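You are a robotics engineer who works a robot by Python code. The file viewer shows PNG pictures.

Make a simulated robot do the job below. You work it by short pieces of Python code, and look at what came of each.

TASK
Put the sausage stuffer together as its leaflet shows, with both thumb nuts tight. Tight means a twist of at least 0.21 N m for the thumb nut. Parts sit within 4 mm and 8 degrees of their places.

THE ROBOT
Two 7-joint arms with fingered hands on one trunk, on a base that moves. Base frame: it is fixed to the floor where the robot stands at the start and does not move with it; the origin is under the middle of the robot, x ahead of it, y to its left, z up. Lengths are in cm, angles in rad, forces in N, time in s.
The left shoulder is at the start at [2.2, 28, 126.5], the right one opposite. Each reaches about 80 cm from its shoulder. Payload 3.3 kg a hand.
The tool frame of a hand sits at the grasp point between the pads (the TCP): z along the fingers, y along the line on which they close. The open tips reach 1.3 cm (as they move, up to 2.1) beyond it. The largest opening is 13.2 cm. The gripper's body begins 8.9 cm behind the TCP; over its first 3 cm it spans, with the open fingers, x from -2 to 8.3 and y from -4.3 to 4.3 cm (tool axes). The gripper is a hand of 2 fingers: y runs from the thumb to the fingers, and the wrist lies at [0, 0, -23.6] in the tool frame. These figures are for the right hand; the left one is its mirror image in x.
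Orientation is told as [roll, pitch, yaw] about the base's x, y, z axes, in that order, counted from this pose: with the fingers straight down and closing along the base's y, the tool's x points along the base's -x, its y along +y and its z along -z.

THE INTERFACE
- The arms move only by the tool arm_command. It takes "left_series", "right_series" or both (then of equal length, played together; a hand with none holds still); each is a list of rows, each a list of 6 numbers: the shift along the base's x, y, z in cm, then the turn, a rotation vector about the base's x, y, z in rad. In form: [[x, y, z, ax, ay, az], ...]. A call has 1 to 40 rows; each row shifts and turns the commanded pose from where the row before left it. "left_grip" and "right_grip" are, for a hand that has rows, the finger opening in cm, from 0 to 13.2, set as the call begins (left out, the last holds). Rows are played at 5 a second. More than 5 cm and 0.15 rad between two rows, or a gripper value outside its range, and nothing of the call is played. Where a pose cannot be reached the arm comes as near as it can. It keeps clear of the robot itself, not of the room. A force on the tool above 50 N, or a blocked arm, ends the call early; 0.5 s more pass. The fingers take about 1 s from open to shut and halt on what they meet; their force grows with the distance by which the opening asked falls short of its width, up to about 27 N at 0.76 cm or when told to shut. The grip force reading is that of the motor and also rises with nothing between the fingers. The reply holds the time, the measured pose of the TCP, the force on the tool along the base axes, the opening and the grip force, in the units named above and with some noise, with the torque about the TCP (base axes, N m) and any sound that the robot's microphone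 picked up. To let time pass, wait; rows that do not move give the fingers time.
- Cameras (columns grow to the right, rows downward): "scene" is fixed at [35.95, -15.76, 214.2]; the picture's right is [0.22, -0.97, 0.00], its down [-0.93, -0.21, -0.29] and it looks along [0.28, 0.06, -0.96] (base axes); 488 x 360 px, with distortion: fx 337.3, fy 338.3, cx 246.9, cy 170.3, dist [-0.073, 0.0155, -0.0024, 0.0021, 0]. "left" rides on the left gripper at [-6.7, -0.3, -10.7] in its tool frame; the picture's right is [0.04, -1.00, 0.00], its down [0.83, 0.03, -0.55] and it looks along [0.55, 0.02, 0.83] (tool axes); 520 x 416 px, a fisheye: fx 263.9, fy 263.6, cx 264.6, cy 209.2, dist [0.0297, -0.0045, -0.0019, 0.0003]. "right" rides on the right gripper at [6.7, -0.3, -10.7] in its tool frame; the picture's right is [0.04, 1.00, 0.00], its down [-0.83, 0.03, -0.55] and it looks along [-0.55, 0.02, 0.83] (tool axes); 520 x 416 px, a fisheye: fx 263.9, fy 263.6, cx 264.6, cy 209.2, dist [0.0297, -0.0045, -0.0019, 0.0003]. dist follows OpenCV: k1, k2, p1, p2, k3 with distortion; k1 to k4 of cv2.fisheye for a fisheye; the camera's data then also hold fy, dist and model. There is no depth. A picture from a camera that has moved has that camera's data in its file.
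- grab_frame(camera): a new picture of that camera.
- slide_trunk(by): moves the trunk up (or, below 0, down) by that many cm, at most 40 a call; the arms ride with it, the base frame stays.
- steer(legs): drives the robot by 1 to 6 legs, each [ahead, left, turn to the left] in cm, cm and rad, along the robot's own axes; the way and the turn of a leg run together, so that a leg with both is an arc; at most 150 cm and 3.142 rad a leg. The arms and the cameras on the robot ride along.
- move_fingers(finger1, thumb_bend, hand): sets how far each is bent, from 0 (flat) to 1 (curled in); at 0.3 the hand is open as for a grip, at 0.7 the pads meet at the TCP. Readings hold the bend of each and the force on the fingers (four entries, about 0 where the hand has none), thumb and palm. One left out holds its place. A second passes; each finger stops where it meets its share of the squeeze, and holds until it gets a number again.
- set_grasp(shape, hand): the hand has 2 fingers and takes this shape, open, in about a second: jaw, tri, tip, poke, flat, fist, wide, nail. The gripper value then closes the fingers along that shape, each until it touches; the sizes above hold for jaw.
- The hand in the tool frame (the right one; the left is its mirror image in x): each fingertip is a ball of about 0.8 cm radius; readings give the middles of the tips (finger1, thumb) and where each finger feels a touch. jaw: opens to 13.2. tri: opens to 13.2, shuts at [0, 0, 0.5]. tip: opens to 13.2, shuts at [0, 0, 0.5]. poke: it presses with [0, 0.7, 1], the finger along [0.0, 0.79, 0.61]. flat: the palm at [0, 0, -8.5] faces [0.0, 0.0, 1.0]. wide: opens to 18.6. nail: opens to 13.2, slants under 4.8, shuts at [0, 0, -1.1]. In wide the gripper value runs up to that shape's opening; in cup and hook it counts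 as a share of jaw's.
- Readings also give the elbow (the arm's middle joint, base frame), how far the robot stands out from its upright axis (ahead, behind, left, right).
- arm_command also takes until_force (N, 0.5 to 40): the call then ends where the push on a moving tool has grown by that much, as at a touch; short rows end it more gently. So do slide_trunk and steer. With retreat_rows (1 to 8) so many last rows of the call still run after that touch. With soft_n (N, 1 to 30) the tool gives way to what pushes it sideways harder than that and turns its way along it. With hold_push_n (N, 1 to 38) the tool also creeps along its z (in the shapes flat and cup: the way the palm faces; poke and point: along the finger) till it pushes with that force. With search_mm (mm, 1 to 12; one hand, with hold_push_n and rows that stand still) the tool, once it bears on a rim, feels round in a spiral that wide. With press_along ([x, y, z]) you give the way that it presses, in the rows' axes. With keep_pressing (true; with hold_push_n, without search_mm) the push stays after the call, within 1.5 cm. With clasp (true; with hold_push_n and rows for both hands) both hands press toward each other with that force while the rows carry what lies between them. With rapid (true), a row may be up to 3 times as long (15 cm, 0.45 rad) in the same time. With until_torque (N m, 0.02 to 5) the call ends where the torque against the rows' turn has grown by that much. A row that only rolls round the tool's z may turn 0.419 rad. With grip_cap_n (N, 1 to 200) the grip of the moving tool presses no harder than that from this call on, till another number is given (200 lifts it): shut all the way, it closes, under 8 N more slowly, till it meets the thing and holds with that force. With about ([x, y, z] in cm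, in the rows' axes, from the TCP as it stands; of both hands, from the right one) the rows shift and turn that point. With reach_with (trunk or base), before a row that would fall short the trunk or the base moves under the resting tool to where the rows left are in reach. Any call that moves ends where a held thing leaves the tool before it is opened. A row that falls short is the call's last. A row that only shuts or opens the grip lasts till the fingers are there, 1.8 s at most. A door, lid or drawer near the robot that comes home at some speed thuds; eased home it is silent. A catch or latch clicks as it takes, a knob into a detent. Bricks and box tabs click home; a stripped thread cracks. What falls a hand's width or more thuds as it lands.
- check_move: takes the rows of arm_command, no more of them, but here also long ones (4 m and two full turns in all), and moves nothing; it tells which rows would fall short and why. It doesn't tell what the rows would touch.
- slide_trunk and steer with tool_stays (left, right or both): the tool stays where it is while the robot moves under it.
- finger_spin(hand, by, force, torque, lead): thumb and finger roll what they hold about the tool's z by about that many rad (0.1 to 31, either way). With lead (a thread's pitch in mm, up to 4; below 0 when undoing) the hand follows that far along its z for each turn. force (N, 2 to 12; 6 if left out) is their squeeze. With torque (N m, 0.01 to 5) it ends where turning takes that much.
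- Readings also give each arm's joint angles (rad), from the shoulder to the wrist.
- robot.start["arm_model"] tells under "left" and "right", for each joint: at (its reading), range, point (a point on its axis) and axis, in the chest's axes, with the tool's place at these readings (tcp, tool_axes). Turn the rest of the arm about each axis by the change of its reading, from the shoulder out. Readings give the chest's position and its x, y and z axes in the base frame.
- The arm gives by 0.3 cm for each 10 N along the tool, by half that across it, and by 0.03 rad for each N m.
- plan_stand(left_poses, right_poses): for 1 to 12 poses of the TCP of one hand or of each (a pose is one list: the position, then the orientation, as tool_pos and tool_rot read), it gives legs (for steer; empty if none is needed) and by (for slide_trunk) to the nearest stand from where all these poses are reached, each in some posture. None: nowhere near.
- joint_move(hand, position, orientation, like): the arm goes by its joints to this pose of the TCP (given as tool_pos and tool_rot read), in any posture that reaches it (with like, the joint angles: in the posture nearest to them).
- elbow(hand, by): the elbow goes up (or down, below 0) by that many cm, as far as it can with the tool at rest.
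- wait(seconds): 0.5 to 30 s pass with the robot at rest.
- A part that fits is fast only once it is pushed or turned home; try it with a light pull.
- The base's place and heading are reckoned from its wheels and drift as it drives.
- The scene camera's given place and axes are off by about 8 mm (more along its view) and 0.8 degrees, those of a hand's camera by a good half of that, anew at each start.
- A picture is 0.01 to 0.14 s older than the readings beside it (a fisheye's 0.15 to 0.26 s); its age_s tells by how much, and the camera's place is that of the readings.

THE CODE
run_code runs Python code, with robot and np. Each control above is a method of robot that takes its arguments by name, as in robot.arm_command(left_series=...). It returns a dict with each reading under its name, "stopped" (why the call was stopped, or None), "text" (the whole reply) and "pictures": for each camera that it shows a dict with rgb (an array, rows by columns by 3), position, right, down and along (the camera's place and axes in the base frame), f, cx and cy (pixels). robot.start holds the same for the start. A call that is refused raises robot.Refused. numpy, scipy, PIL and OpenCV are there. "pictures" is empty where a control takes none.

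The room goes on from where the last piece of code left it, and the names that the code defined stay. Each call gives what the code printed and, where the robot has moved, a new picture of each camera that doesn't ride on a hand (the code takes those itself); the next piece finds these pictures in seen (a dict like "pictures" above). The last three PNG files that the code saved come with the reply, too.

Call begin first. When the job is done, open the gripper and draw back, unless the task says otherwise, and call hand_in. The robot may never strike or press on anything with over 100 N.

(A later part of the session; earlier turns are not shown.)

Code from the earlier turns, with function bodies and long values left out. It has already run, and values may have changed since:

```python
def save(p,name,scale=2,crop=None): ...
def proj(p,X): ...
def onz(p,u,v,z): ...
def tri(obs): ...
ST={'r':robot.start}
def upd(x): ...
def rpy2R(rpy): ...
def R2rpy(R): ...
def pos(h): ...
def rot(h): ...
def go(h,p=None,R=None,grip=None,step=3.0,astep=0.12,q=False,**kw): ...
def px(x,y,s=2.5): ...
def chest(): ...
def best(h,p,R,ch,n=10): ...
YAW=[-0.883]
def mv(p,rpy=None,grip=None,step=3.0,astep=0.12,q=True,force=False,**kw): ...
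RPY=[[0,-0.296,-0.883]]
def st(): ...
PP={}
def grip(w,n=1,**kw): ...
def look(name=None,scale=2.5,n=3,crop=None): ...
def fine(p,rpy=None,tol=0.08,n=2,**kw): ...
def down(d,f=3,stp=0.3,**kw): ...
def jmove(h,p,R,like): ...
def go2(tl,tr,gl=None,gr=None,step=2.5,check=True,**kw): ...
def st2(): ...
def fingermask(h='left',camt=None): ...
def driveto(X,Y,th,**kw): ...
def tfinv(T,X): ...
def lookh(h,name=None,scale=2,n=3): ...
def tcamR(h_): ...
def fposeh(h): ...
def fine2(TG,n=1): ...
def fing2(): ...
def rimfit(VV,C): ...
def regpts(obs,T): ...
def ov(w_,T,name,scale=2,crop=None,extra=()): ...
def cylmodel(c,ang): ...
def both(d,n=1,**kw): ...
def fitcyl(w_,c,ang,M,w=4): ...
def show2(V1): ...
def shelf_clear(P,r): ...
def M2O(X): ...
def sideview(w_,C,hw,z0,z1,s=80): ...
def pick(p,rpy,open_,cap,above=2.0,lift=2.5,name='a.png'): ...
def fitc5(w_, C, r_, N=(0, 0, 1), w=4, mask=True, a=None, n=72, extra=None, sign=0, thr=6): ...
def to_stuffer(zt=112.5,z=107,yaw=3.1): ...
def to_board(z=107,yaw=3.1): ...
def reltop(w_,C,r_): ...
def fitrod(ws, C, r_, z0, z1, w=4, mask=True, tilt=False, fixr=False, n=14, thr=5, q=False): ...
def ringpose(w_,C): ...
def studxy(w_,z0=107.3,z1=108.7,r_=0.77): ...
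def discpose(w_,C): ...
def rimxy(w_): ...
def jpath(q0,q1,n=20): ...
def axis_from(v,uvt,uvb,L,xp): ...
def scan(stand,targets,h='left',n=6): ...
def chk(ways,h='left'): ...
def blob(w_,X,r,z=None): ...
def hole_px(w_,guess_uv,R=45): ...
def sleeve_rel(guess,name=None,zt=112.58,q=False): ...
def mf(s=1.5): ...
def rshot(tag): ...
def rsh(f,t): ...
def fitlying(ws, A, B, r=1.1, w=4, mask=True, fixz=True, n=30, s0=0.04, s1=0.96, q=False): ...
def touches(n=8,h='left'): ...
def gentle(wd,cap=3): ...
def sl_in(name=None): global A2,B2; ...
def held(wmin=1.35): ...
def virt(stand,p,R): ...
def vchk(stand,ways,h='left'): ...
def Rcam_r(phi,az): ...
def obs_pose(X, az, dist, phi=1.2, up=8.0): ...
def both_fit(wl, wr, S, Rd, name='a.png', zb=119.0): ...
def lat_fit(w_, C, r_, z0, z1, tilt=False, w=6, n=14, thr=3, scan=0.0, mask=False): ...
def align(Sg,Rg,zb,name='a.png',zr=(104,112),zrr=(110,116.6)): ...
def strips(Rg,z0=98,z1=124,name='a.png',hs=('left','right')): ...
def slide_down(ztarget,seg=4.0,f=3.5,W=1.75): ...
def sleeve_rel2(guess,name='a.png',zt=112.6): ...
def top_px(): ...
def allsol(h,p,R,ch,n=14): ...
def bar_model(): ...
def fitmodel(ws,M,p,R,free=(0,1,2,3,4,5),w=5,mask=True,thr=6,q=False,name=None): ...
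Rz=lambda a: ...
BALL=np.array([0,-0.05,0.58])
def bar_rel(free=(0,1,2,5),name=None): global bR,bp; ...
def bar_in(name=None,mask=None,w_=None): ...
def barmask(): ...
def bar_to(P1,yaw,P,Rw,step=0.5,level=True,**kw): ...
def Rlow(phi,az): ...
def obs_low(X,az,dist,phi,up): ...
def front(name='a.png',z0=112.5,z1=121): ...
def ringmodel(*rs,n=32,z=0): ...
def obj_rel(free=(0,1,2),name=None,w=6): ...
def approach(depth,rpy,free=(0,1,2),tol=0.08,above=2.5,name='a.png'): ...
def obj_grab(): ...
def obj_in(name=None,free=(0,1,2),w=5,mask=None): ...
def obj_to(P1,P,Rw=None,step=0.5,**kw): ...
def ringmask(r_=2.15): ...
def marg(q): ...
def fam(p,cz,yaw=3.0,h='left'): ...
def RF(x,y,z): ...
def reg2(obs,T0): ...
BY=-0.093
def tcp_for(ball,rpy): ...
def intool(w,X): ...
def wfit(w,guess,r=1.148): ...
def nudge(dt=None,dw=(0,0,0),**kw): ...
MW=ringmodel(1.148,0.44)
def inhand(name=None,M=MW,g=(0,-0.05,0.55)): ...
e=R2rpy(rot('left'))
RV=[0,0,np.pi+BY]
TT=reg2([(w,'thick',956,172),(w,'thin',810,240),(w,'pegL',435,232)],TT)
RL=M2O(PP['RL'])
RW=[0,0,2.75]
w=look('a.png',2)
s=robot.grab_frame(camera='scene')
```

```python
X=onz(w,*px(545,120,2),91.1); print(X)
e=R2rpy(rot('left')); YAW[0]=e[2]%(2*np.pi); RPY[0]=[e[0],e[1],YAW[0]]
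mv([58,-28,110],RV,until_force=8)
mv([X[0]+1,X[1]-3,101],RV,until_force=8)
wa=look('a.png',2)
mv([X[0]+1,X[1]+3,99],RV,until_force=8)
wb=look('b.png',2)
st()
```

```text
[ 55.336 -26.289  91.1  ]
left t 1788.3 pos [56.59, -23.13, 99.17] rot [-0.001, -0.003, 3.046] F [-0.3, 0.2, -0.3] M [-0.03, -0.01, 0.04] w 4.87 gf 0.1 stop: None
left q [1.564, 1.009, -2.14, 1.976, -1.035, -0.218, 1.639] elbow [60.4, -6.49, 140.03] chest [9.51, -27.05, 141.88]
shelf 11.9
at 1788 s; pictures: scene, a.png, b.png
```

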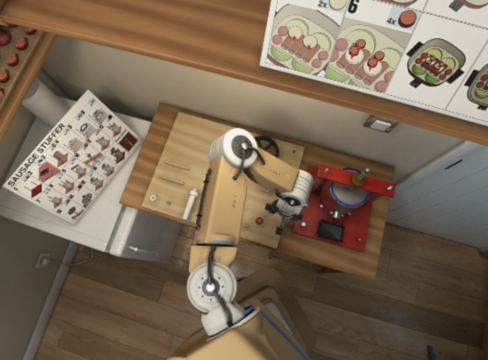

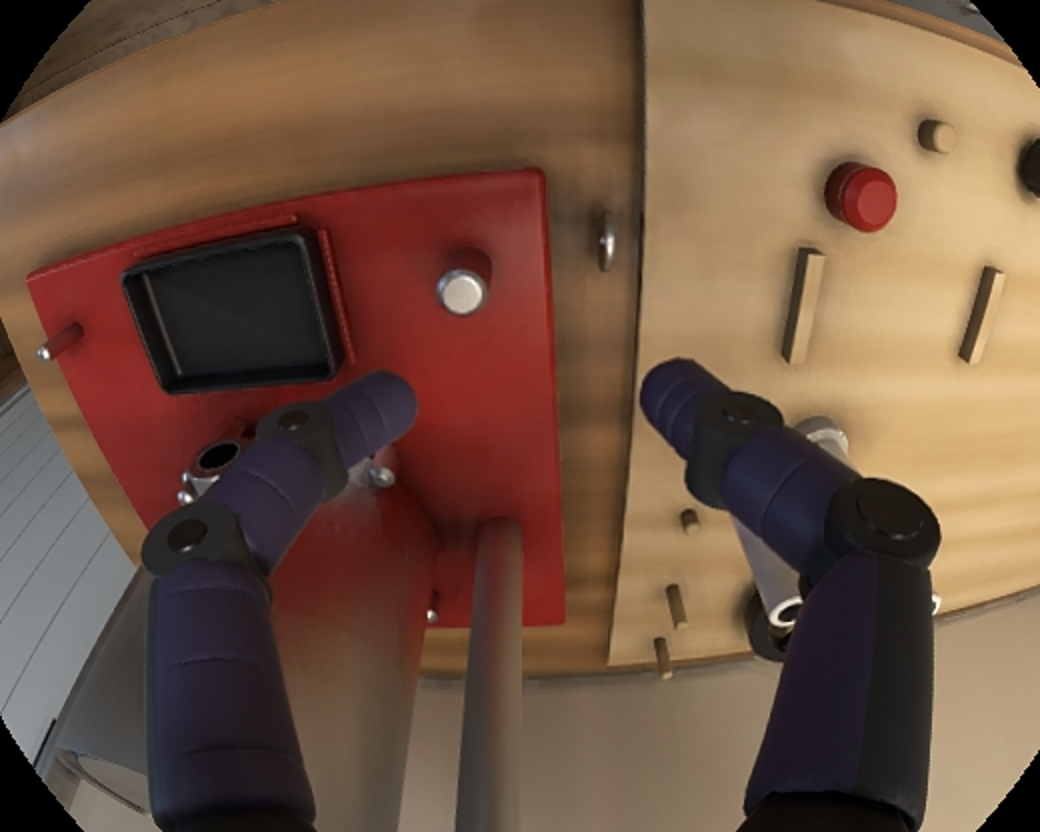

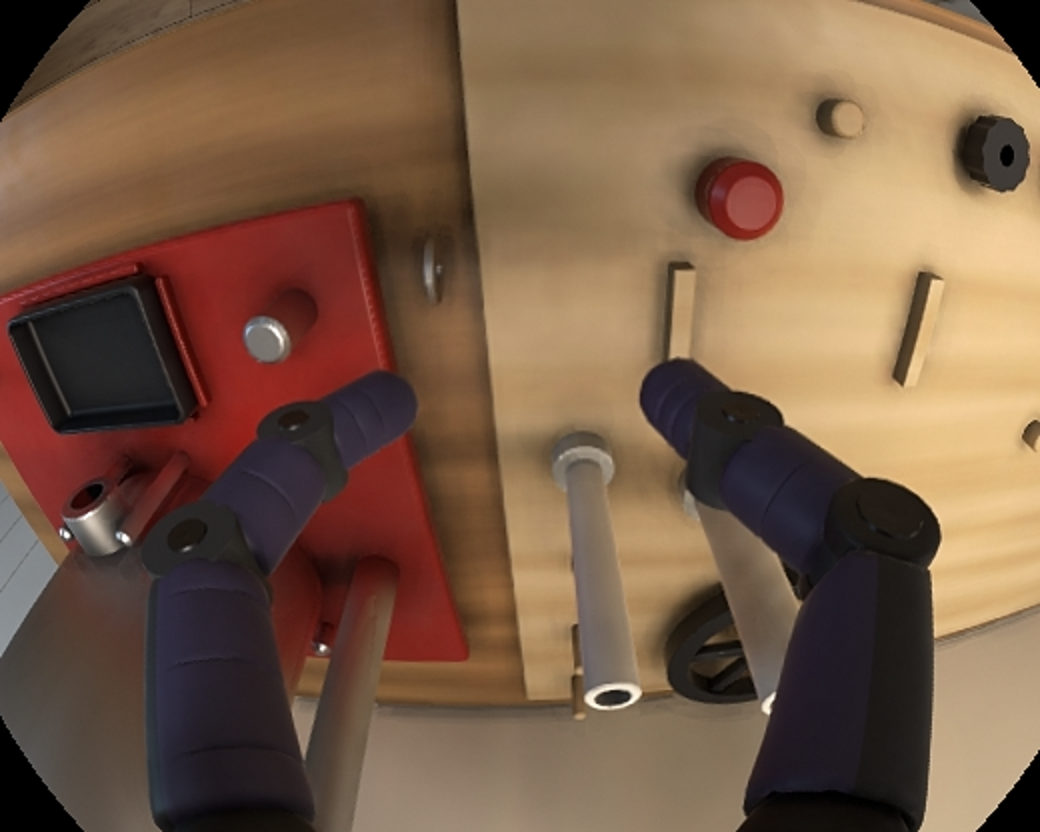

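```python
mv([56,-24,103],RV,until_force=8)
upd(robot.set_grasp(shape='nail',hand='left'))
ims=[]
for g in (4.8,3.3,2.3,1.0):
    grip(g,3,grip_cap_n=6)
    upd(robot.wait(seconds=0.5))
    print(g,ST['r']['left_width'],ST['r']['left_bend'],ST['r']['left_fingertips'])
    w=look(None)
    ims.append(np.array(w['rgb'])[150:330,90:440])
from PIL import Image
im=np.vstack([np.hstack(ims[:2]),np.hstack(ims[2:])])
Image.fromarray(im.astype(np.uint8)).resize((1400,720),Image.BICUBIC).save('a.png')
```

```text
4.8 4.88 [0.59, 0.4] [[0.04, 3.22, -1.09], [0.01, -3.2, -1.09]]
3.3 3.26 [0.65, 0.49] [[0.02, 2.39, -1.09], [-0.04, -2.52, -1.11]]
2.3 2.21 [0.69, 0.53] [[-0.03, 1.93, -1.05], [-0.02, -1.99, -1.04]]
1.0 1.02 [0.72, 0.57] [[0.0, 1.28, -1.14], [0.02, -1.38, -1.2]]
at 1802 s; pictures: scene, a.png
```

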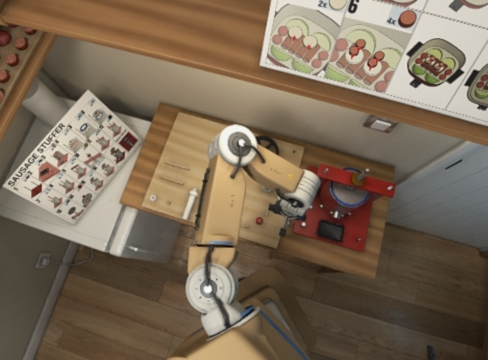

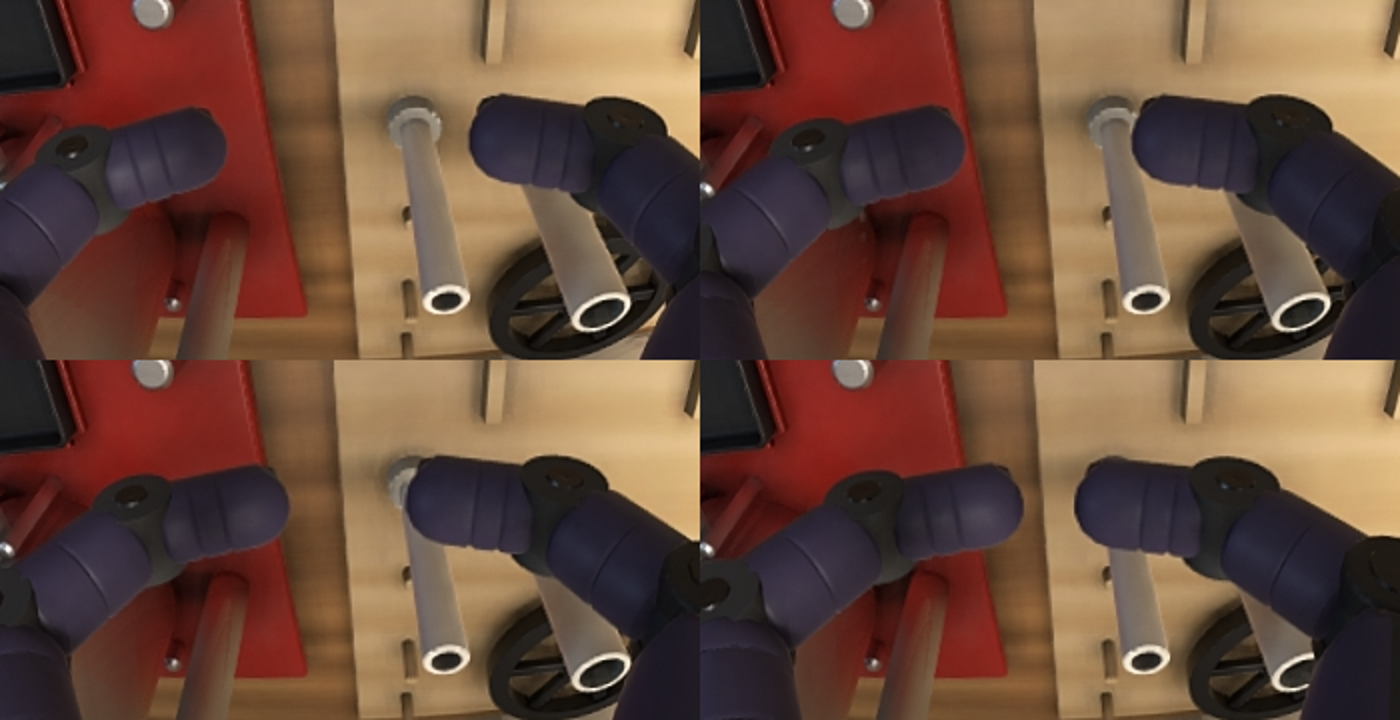

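```python
grip(2.3,3)
mv([56,-27,110],[0,0,3.3],until_force=8)
Xo=np.array([56,-27,111.])
for az,d,phi,up in ((0.2,20,0.9,0),(0.3,20,0.9,1),(0.3,20,0.7,0),(0.4,20,0.9,1)):
    P,R=obs_low(Xo,az,d,phi,up)
    print(az,d,phi,P.round(1),end=' '); chk([(P,R)],'right')
st2()
```

```text
0.2 20 0.9 [ 48.6 -28.2 109.6] right hand would fall short: row 1 (row 1: the arm would meet the robot's body; short by 6.6 cm and 0.07 rad; no clear posture reaches the last pose from here; it does with the base 0.0 cm ahead and 10.0 to the left; it does with the tool turned by [0.297, -0.314, 0.297] rad about the base axes; with reach_with the robot looks for a place from which the rows are in reach)
0.3 20 0.9 [ 48.8 -28.9 110.6] right hand would fall short: row 1 (row 1: the arm would meet the robot's body; short by 5.2 cm and 0.052 rad; no clear posture reaches the last pose from here; it does with the base 0.0 cm ahead and 10.0 to the left; it does with the tool turned by [0.332, -0.279, 0.297] rad about the base axes; with reach_with the robot looks for a place from which the rows are in reach)
0.3 20 0.7 [ 48.3 -29.1 107.1] right hand would fall short: row 1 (row 1: the arm would meet the robot's body; short by 8.6 cm and 0.105 rad; no clear posture reaches the last pose from here; it does with the base 0.0 cm ahead and 10.0 to the left; it does with the tool turned by [0.384, -0.279, 0.244] rad about the base axes; with reach_with the robot looks for a place from which the rows are in reach)
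0.4 20 0.9 [ 49.  -29.6 110.6] right hand would fall short: row 1 (row 1: the arm would meet the robot's body; short by 4.1 cm and 0.052 rad; no clear posture reaches the last pose from here; it does with the base 7.1 cm ahead and 7.1 to the left; it does with the tool turned by [0.175, -0.122, 0.14] rad about the base axes; with reach_with the robot looks for a place from which the rows are in reach)
left t 1807.2 pos [55.59, -26.81, 110.21] rot [0.0, 0.002, -2.98] F [-0.7, -0.1, 0.2] M [0.02, 0.01, 0.05] w 2.2 gf 0.0 stop: None
left q [1.888, 0.949, -2.056, 2.147, -1.283, 0.03, 2.147] elbow [59.89, -7.55, 146.6] chest [9.46, -27.07, 141.64]
right t 1807.2 pos [23.64, -74.79, 115.57] rot [-0.002, -0.899, -0.299] F [0.1, 0.1, 0.0] M [-0.04, -0.01, -0.01] w 13.02 gf 0.0 stop: None
right q [0.719, 1.035, -0.817, 2.244, -0.841, -0.637, 0.084] elbow [-19.46, -72.62, 130.64] chest [9.46, -27.07, 141.64]
at 1807 s; pictures: scene
```

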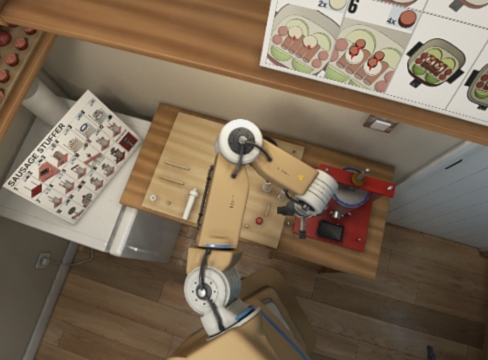

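```python
mv([53,-33,111],[0,0,0.9],until_force=8)
Xo=np.array([53,-33,111.8])
P,R=obs_low(Xo,0.9,19,0.9,0)
print(P.round(1)); chk([(P,R)],'right')
P2,R2=obs_low(Xo,0.9,30,0.9,0)
chk([(P2,R2),(P,R)],'right')
```

```text
[ 48.8 -37.9 110.4]
every row is in reach
every row is in reach
at 1814 s; pictures: scene
```

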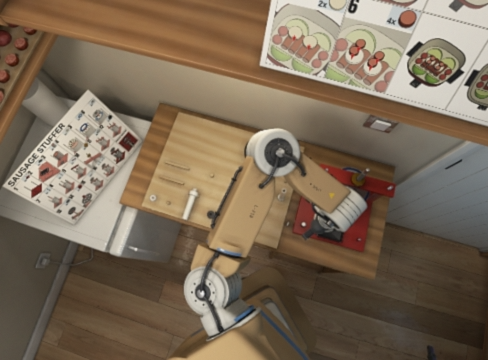

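```python
go('right',P2,R2,until_force=8)
go('right',P,R,until_force=8)
v=lookh('right','a.png',2)
u=np.array(proj(v,pos('left')+[0,0,1])).reshape(2); print(u)
save(v,'b.png',9,crop=(int(u[0]-75),int(u[1]-45),int(u[0]+75),int(u[1]+45)))
```

```text
right t 1828.9 pos [42.04, -46.34, 110.24] rot [0.004, -0.897, 0.899] F [-1.0, 0.1, -0.2] M [0.01, 0.0, -0.04] w 13.02 gf 0.0 stop: None
right t 1833.8 pos [48.7, -37.89, 110.49] rot [-0.003, -0.904, 0.905] F [-0.2, -0.1, -0.1] M [-0.05, 0.03, 0.0] w 13.02 gf 0.1 stop: None
[251.977 235.321]
at 1834 s; pictures: scene, a.png, b.png
```

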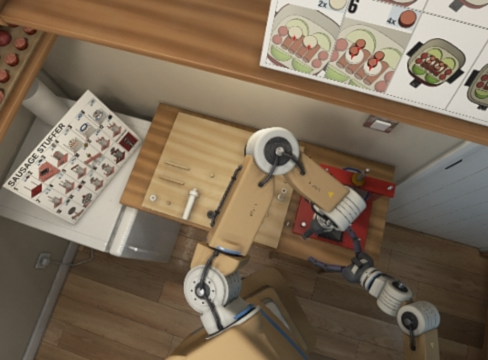

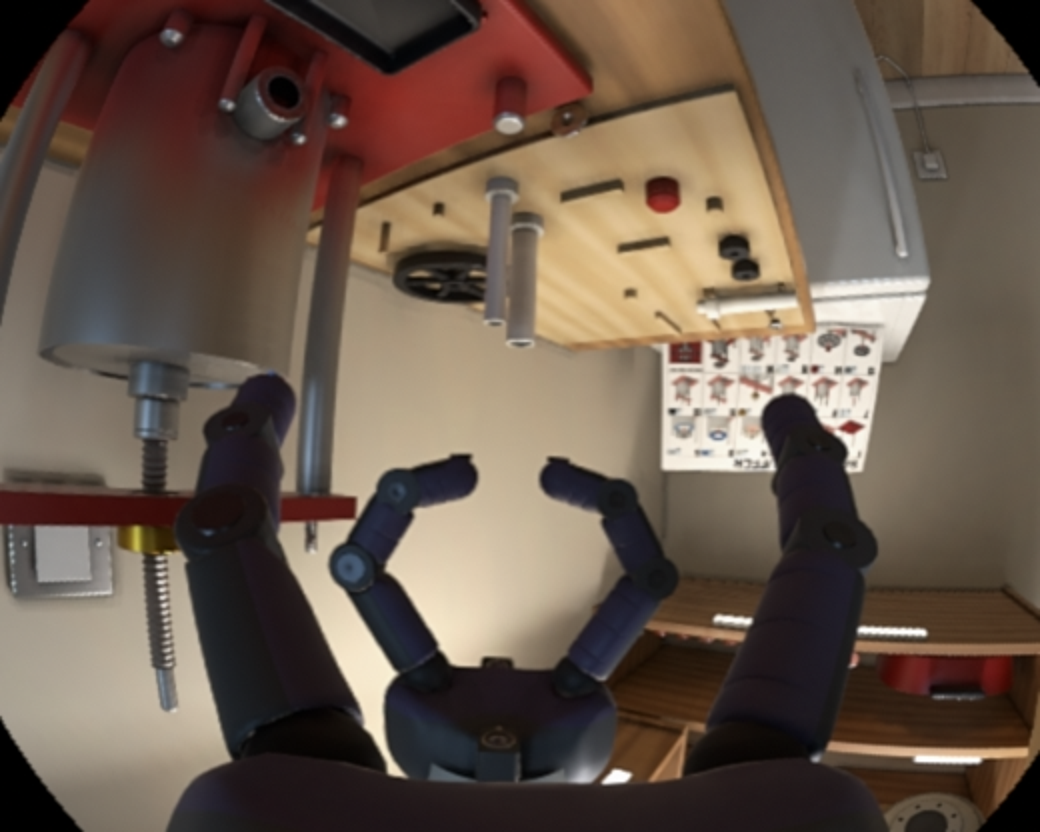

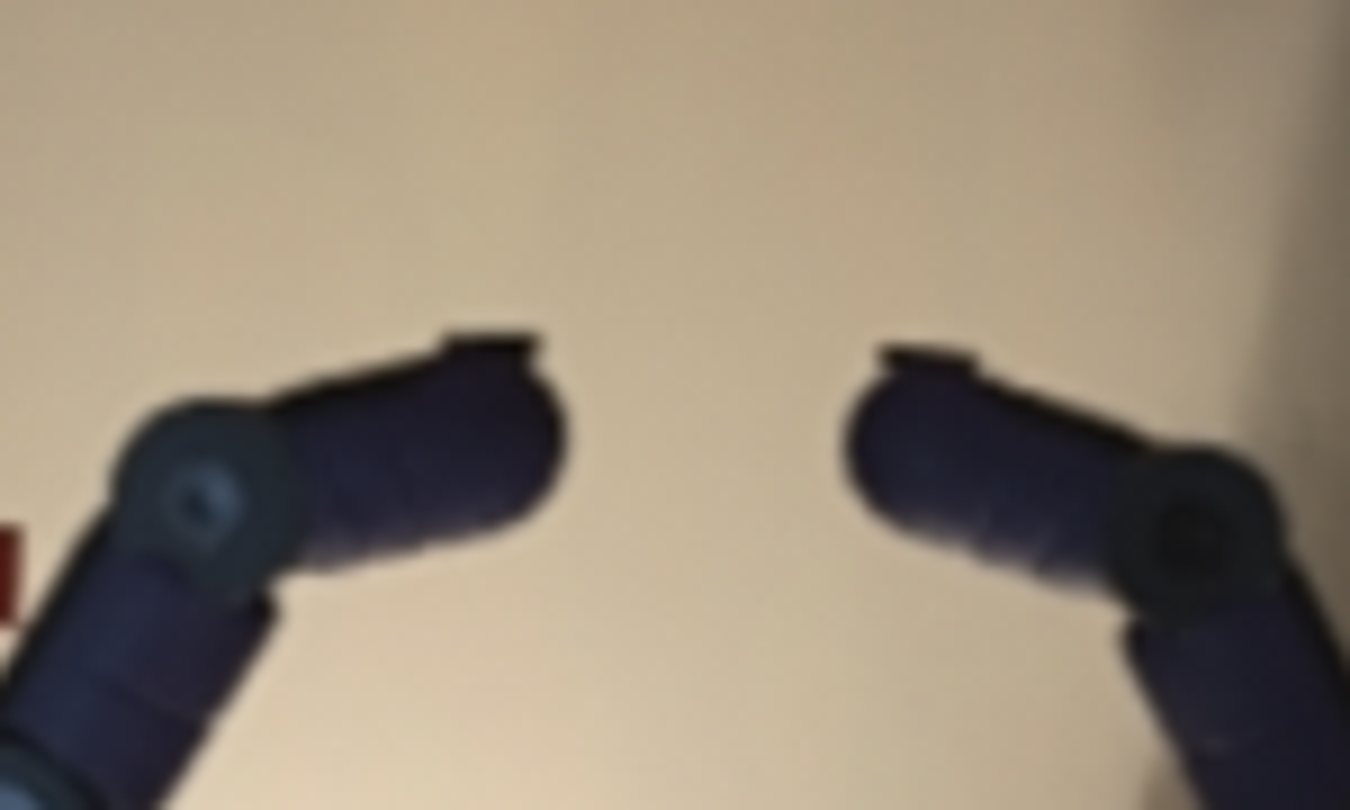

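```python
go('right',P2,R2)
go('right',RF(45,-15,114),rpy2R([0,-0.9,0.3]))
upd(robot.set_grasp(shape='jaw',hand='left'))
grip(3.6,2,grip_cap_n=6)
RS=[0,0,np.pi/2+BY]
mv([55.4,-26.2,100],RS,until_force=8)
wc=look('a.png',2)
mv([55.4,-26.2,95.5],RS,until_force=4)
wd=look('b.png',2)
Rst=Rz(BY)@rpy2R([np.pi/2,0,0])
r=fitmodel([wc,wd],MW,[55.4,-26.25,91.1],Rst,free=(0,1,2,3,5),name='c.png'); print(r)
```

```text
right t 1835.5 pos [42.01, -46.54, 110.47] rot [-0.005, -0.9, 0.902] F [-0.9, 0.3, -0.5] M [0.06, -0.02, -0.01] w 13.02 gf 0.1 stop: None
right t 1838.4 pos [28.75, -69.79, 113.83] rot [0.006, -0.897, 0.3] F [1.3, -0.1, 0.0] M [-0.02, 0.02, 0.04] w 13.02 gf 0.1 stop: None
fit [ 55.53 -26.51  90.85] [1.557 0.05  3.048] [38, 31] 0.25
(array([ 55.532, -26.513,  90.849]), array([[-0.994, -0.051,  0.093],
       [ 0.093, -0.009,  0.996],
       [-0.05 ,  0.999,  0.014]]))
at 1851 s; pictures: scene, a.png, b.png, c.png
```

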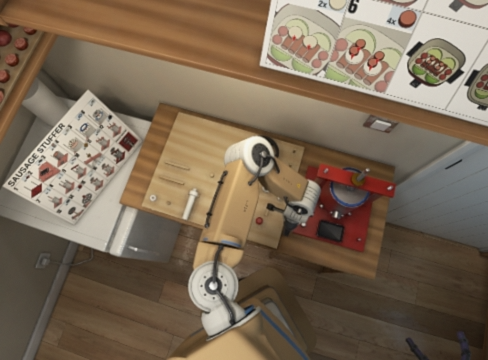

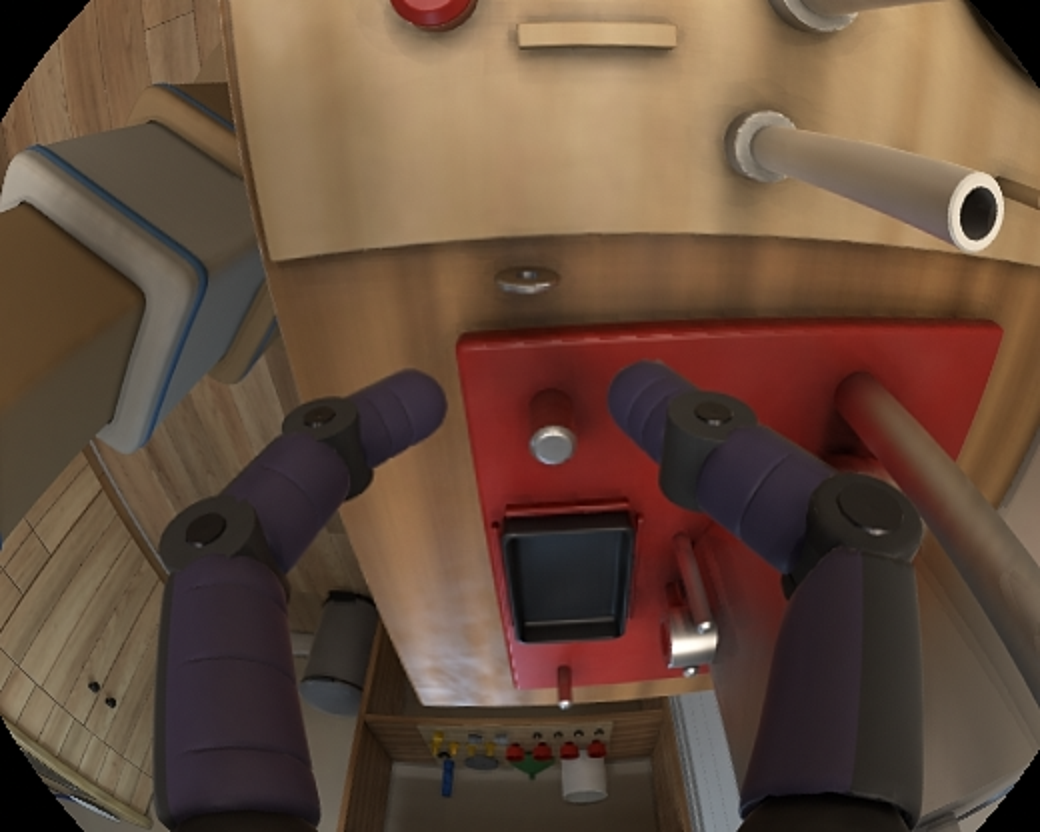

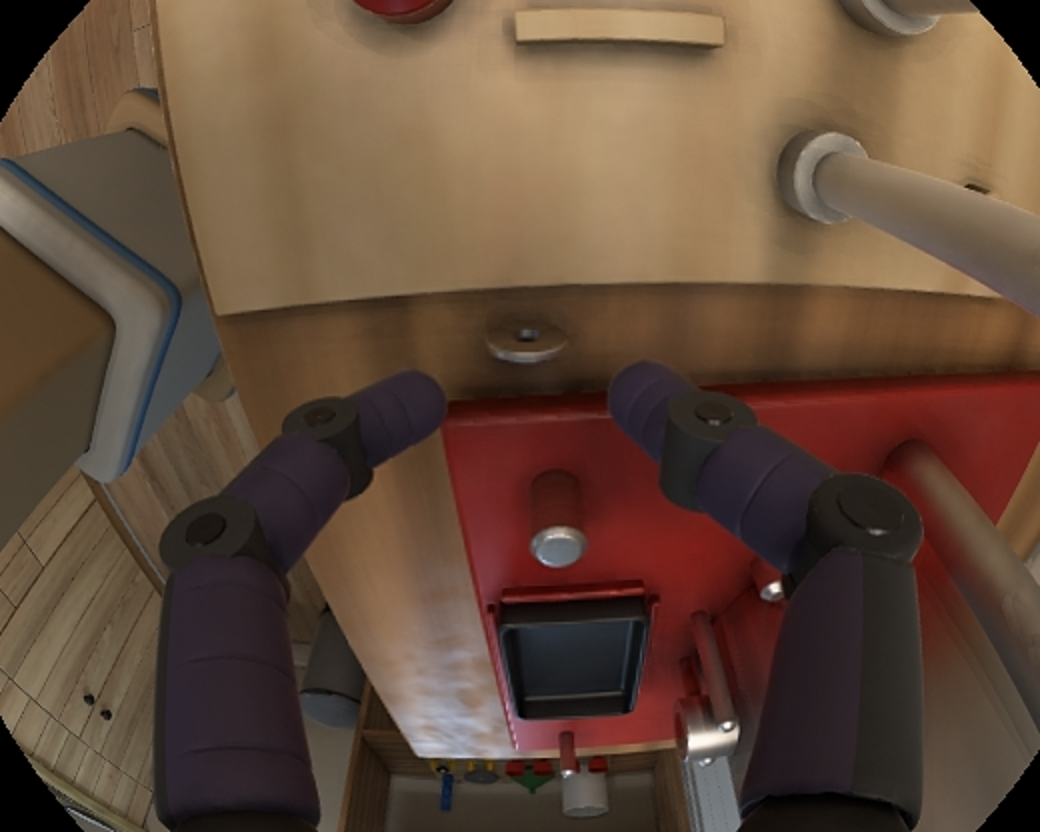

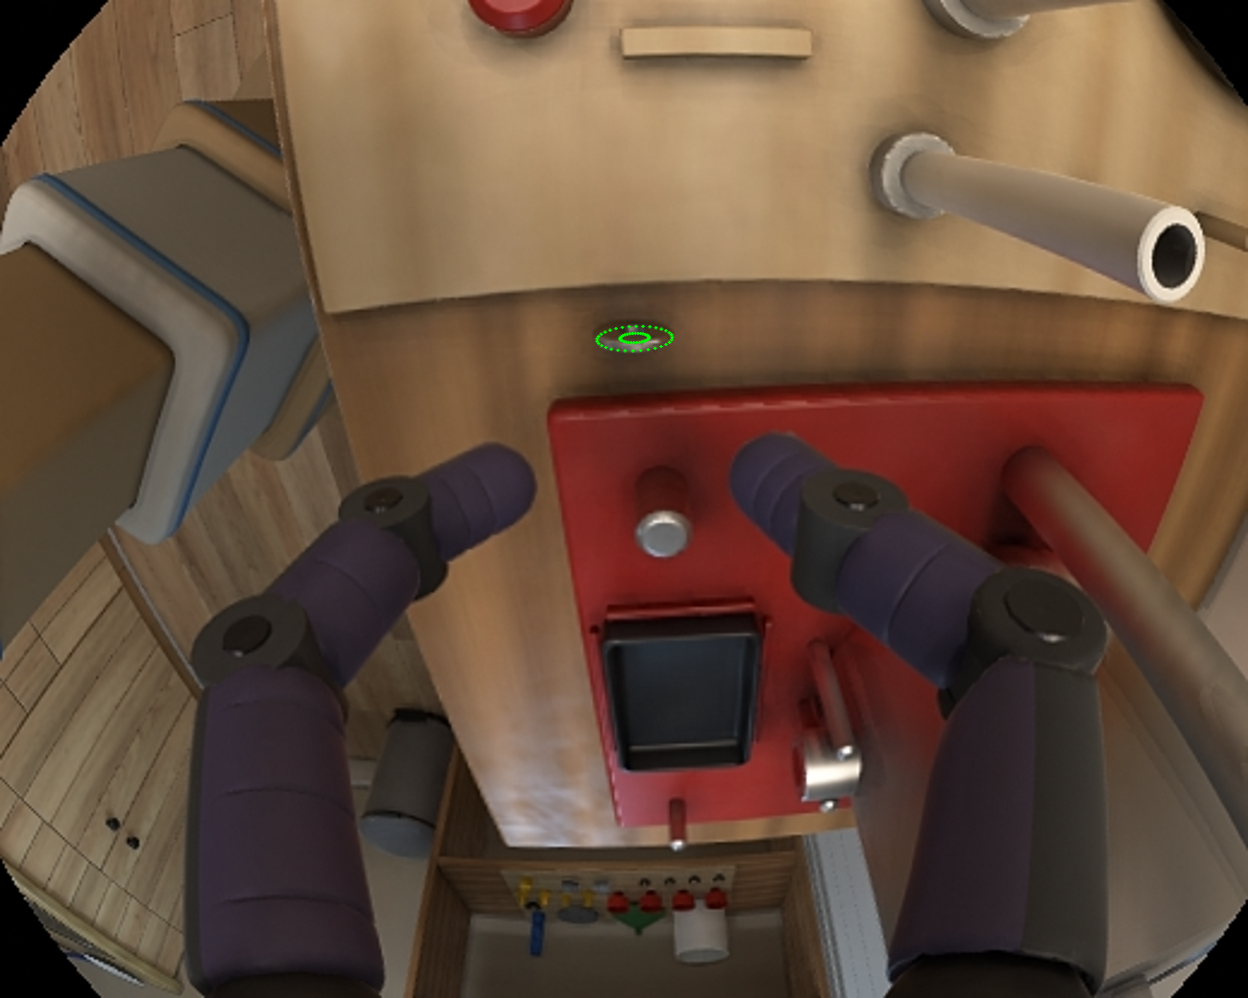

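```python
save(wa,'a.png',12,crop=(280,100,330,145)); save(wb,'b.png',12,crop=(195,110,245,160)); save(wd,'c.png',12,crop=(235,150,290,190))
print(tri([(wa,*px(604,245,2)),(wb,*px(433,270,2)),(wc,*px(527,281,2)),(wd,*px(526,341,2))]))
```

```text
(array([ 55.46, -26.3 ,  91.12]), [0.08, 0.08, 0.11, 0.1])
at 1851 s; pictures: a.png, b.png, c.png
```

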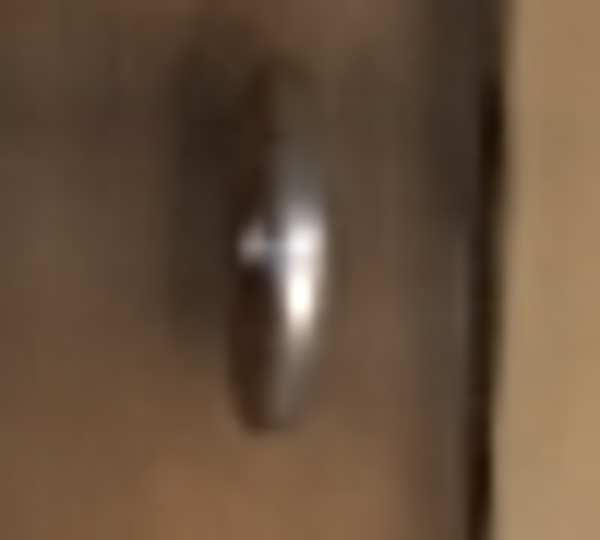

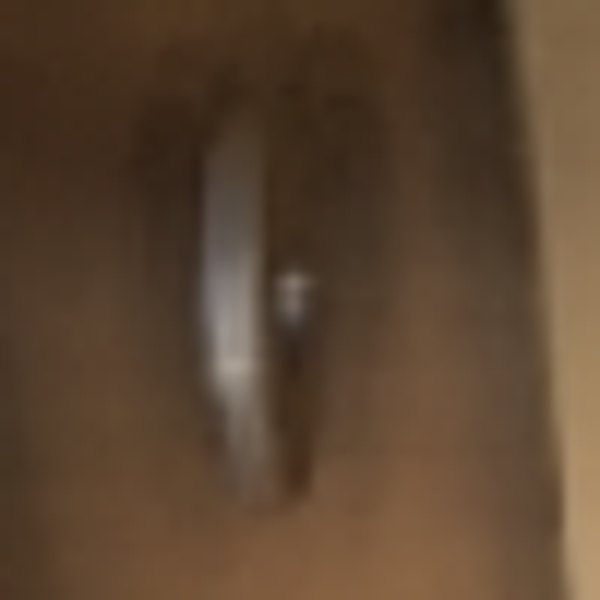

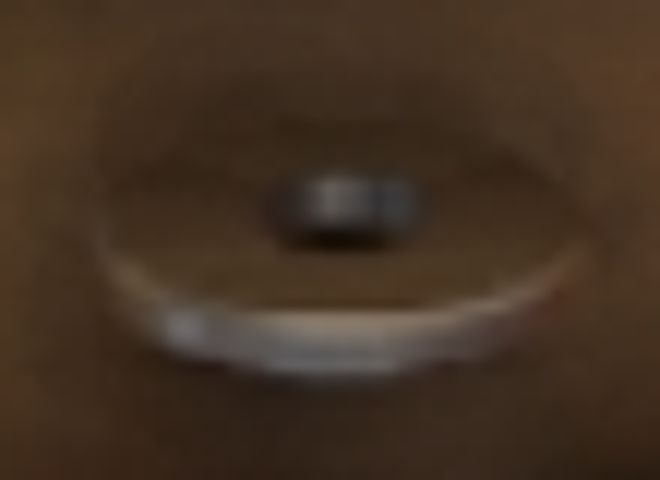

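```python
WS=np.array([55.46,-26.30,91.12])
mv(tcp_for(WS+[0,0,1.5],RS),RS,until_force=3,step=0.8)
fine(tcp_for(WS+[0,0,1.5],RS),RS)
we=look('a.png',2)
print(np.array(proj(we,WS))*2)
down(1.9,f=2,stp=0.15)
wf=look('b.png',2)
print(np.array(proj(wf,WS))*2, np.array(proj(wf,wf['tp']+wf['tR']@np.array(BALL)))*2, intool(wf,WS))
save(wf,'c.png',9,crop=(190,160,340,240))
```

```text
fine [ 55.341 -26.218  93.286] err [ 0.069 -0.077 -0.086] rot [0.    0.001 0.008]
[[530.203 368.957]]
down stopped in row 13 (left hand): the force on the tool changed by as much as was asked; the commanded pose now lies on the row's line, as far along as the tool got [ 55.344 -26.279  91.469] [-0.1, 0.2, 1.4] [0.01, 0.07, -0.01]
[[530.602 405.442]] [[528.473 398.129]] [ 0.03  -0.094  0.32 ]
at 1859 s; pictures: scene, a.png, b.png, c.png
```

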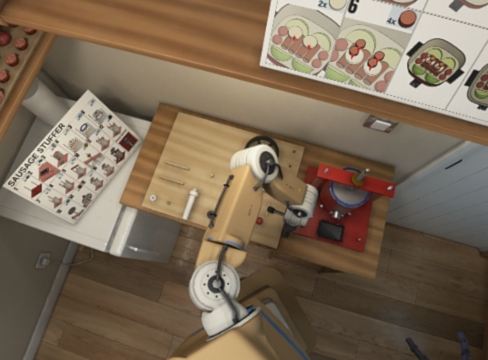

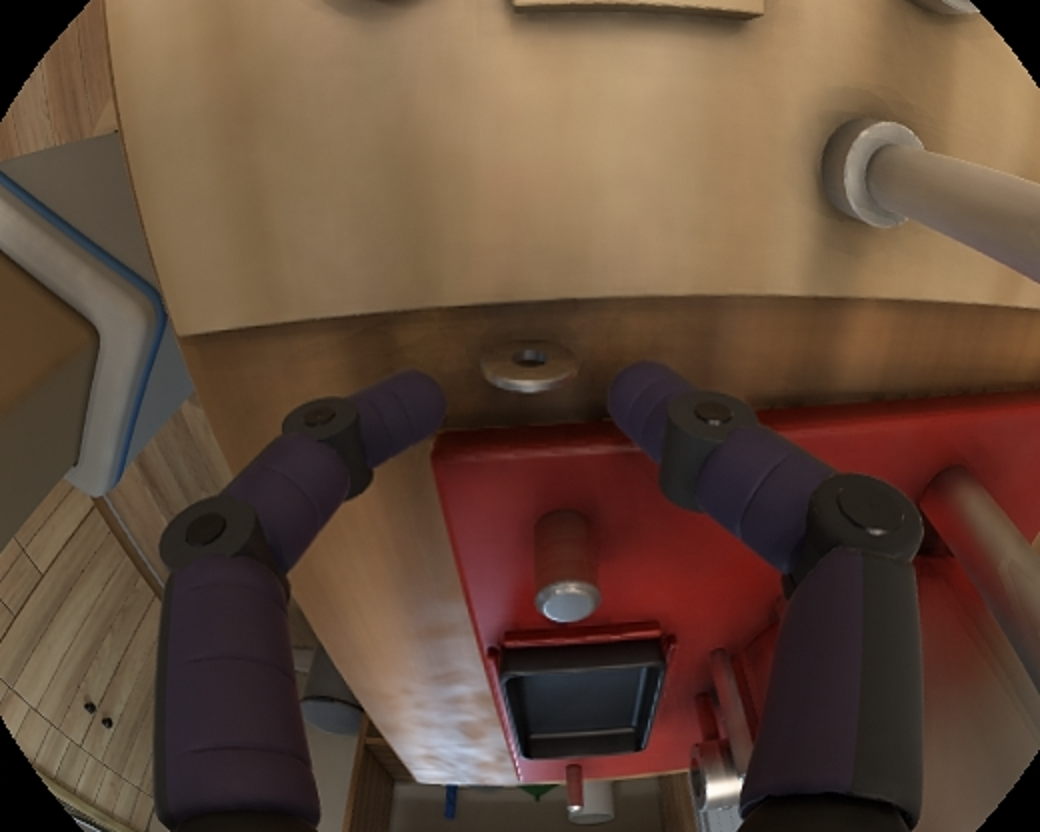

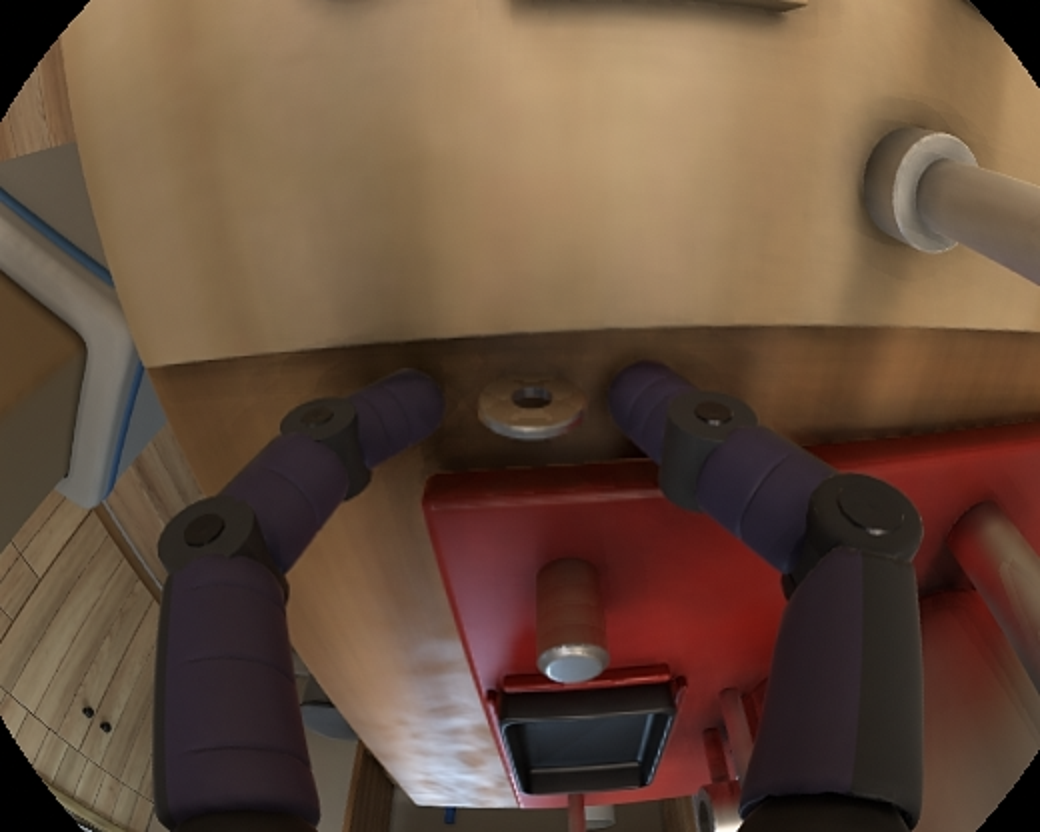

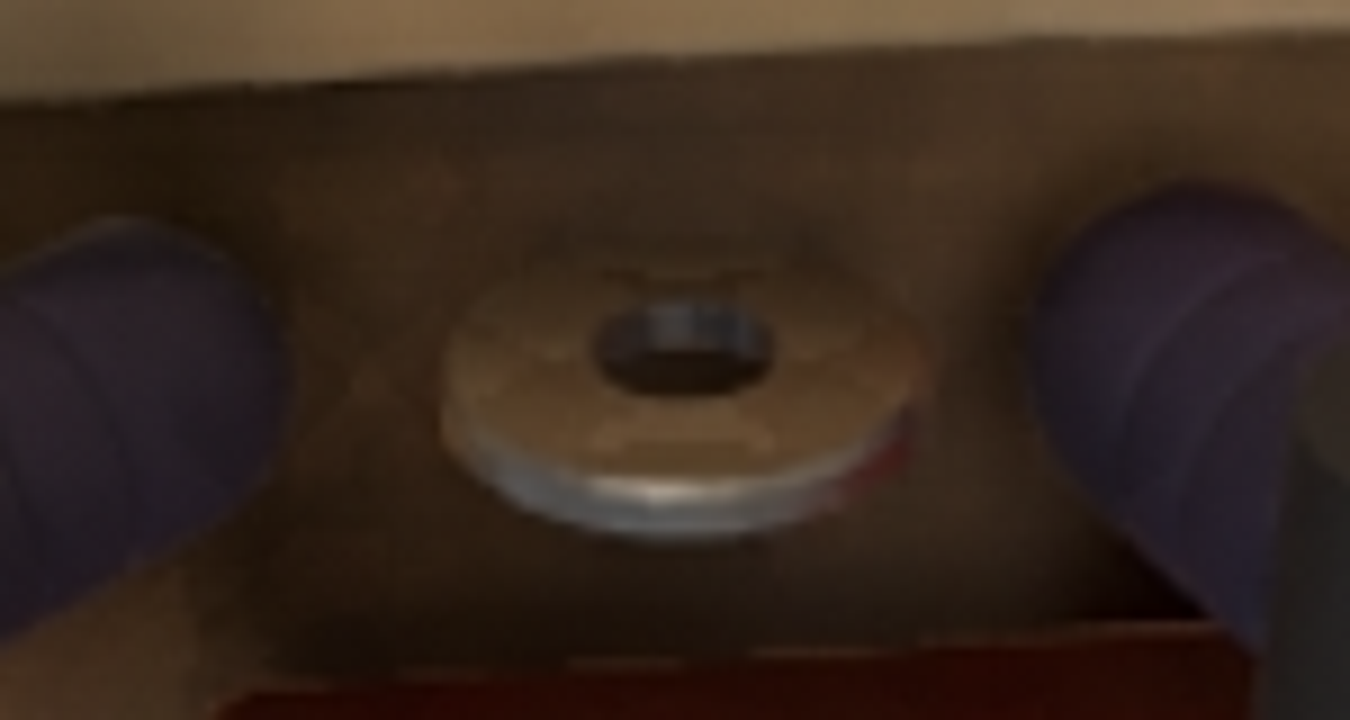

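```python
nudge([0.0,-0.06,-0.24])
wg=look(None); print(intool(wg,WS))
save(wg,'b.png',9,crop=(190,160,340,240))
gentle(2.3)
touches(6)
wg=look('a.png',2)
save(wg,'c.png',9,crop=(190,160,340,240))
```

```text
[ 0.048 -0.115  0.52 ]
touch [[0.02, 1.11, 0.5], [-0.02, -1.1, 0.52]] tips [[0.04, 1.8, 0.52], [0.01, -1.71, 0.47]] w 1.82 ff 3.4 3.4 F [0.43, -0.17, -0.23]
at 1868 s; pictures: scene, b.png, a.png, c.png
```

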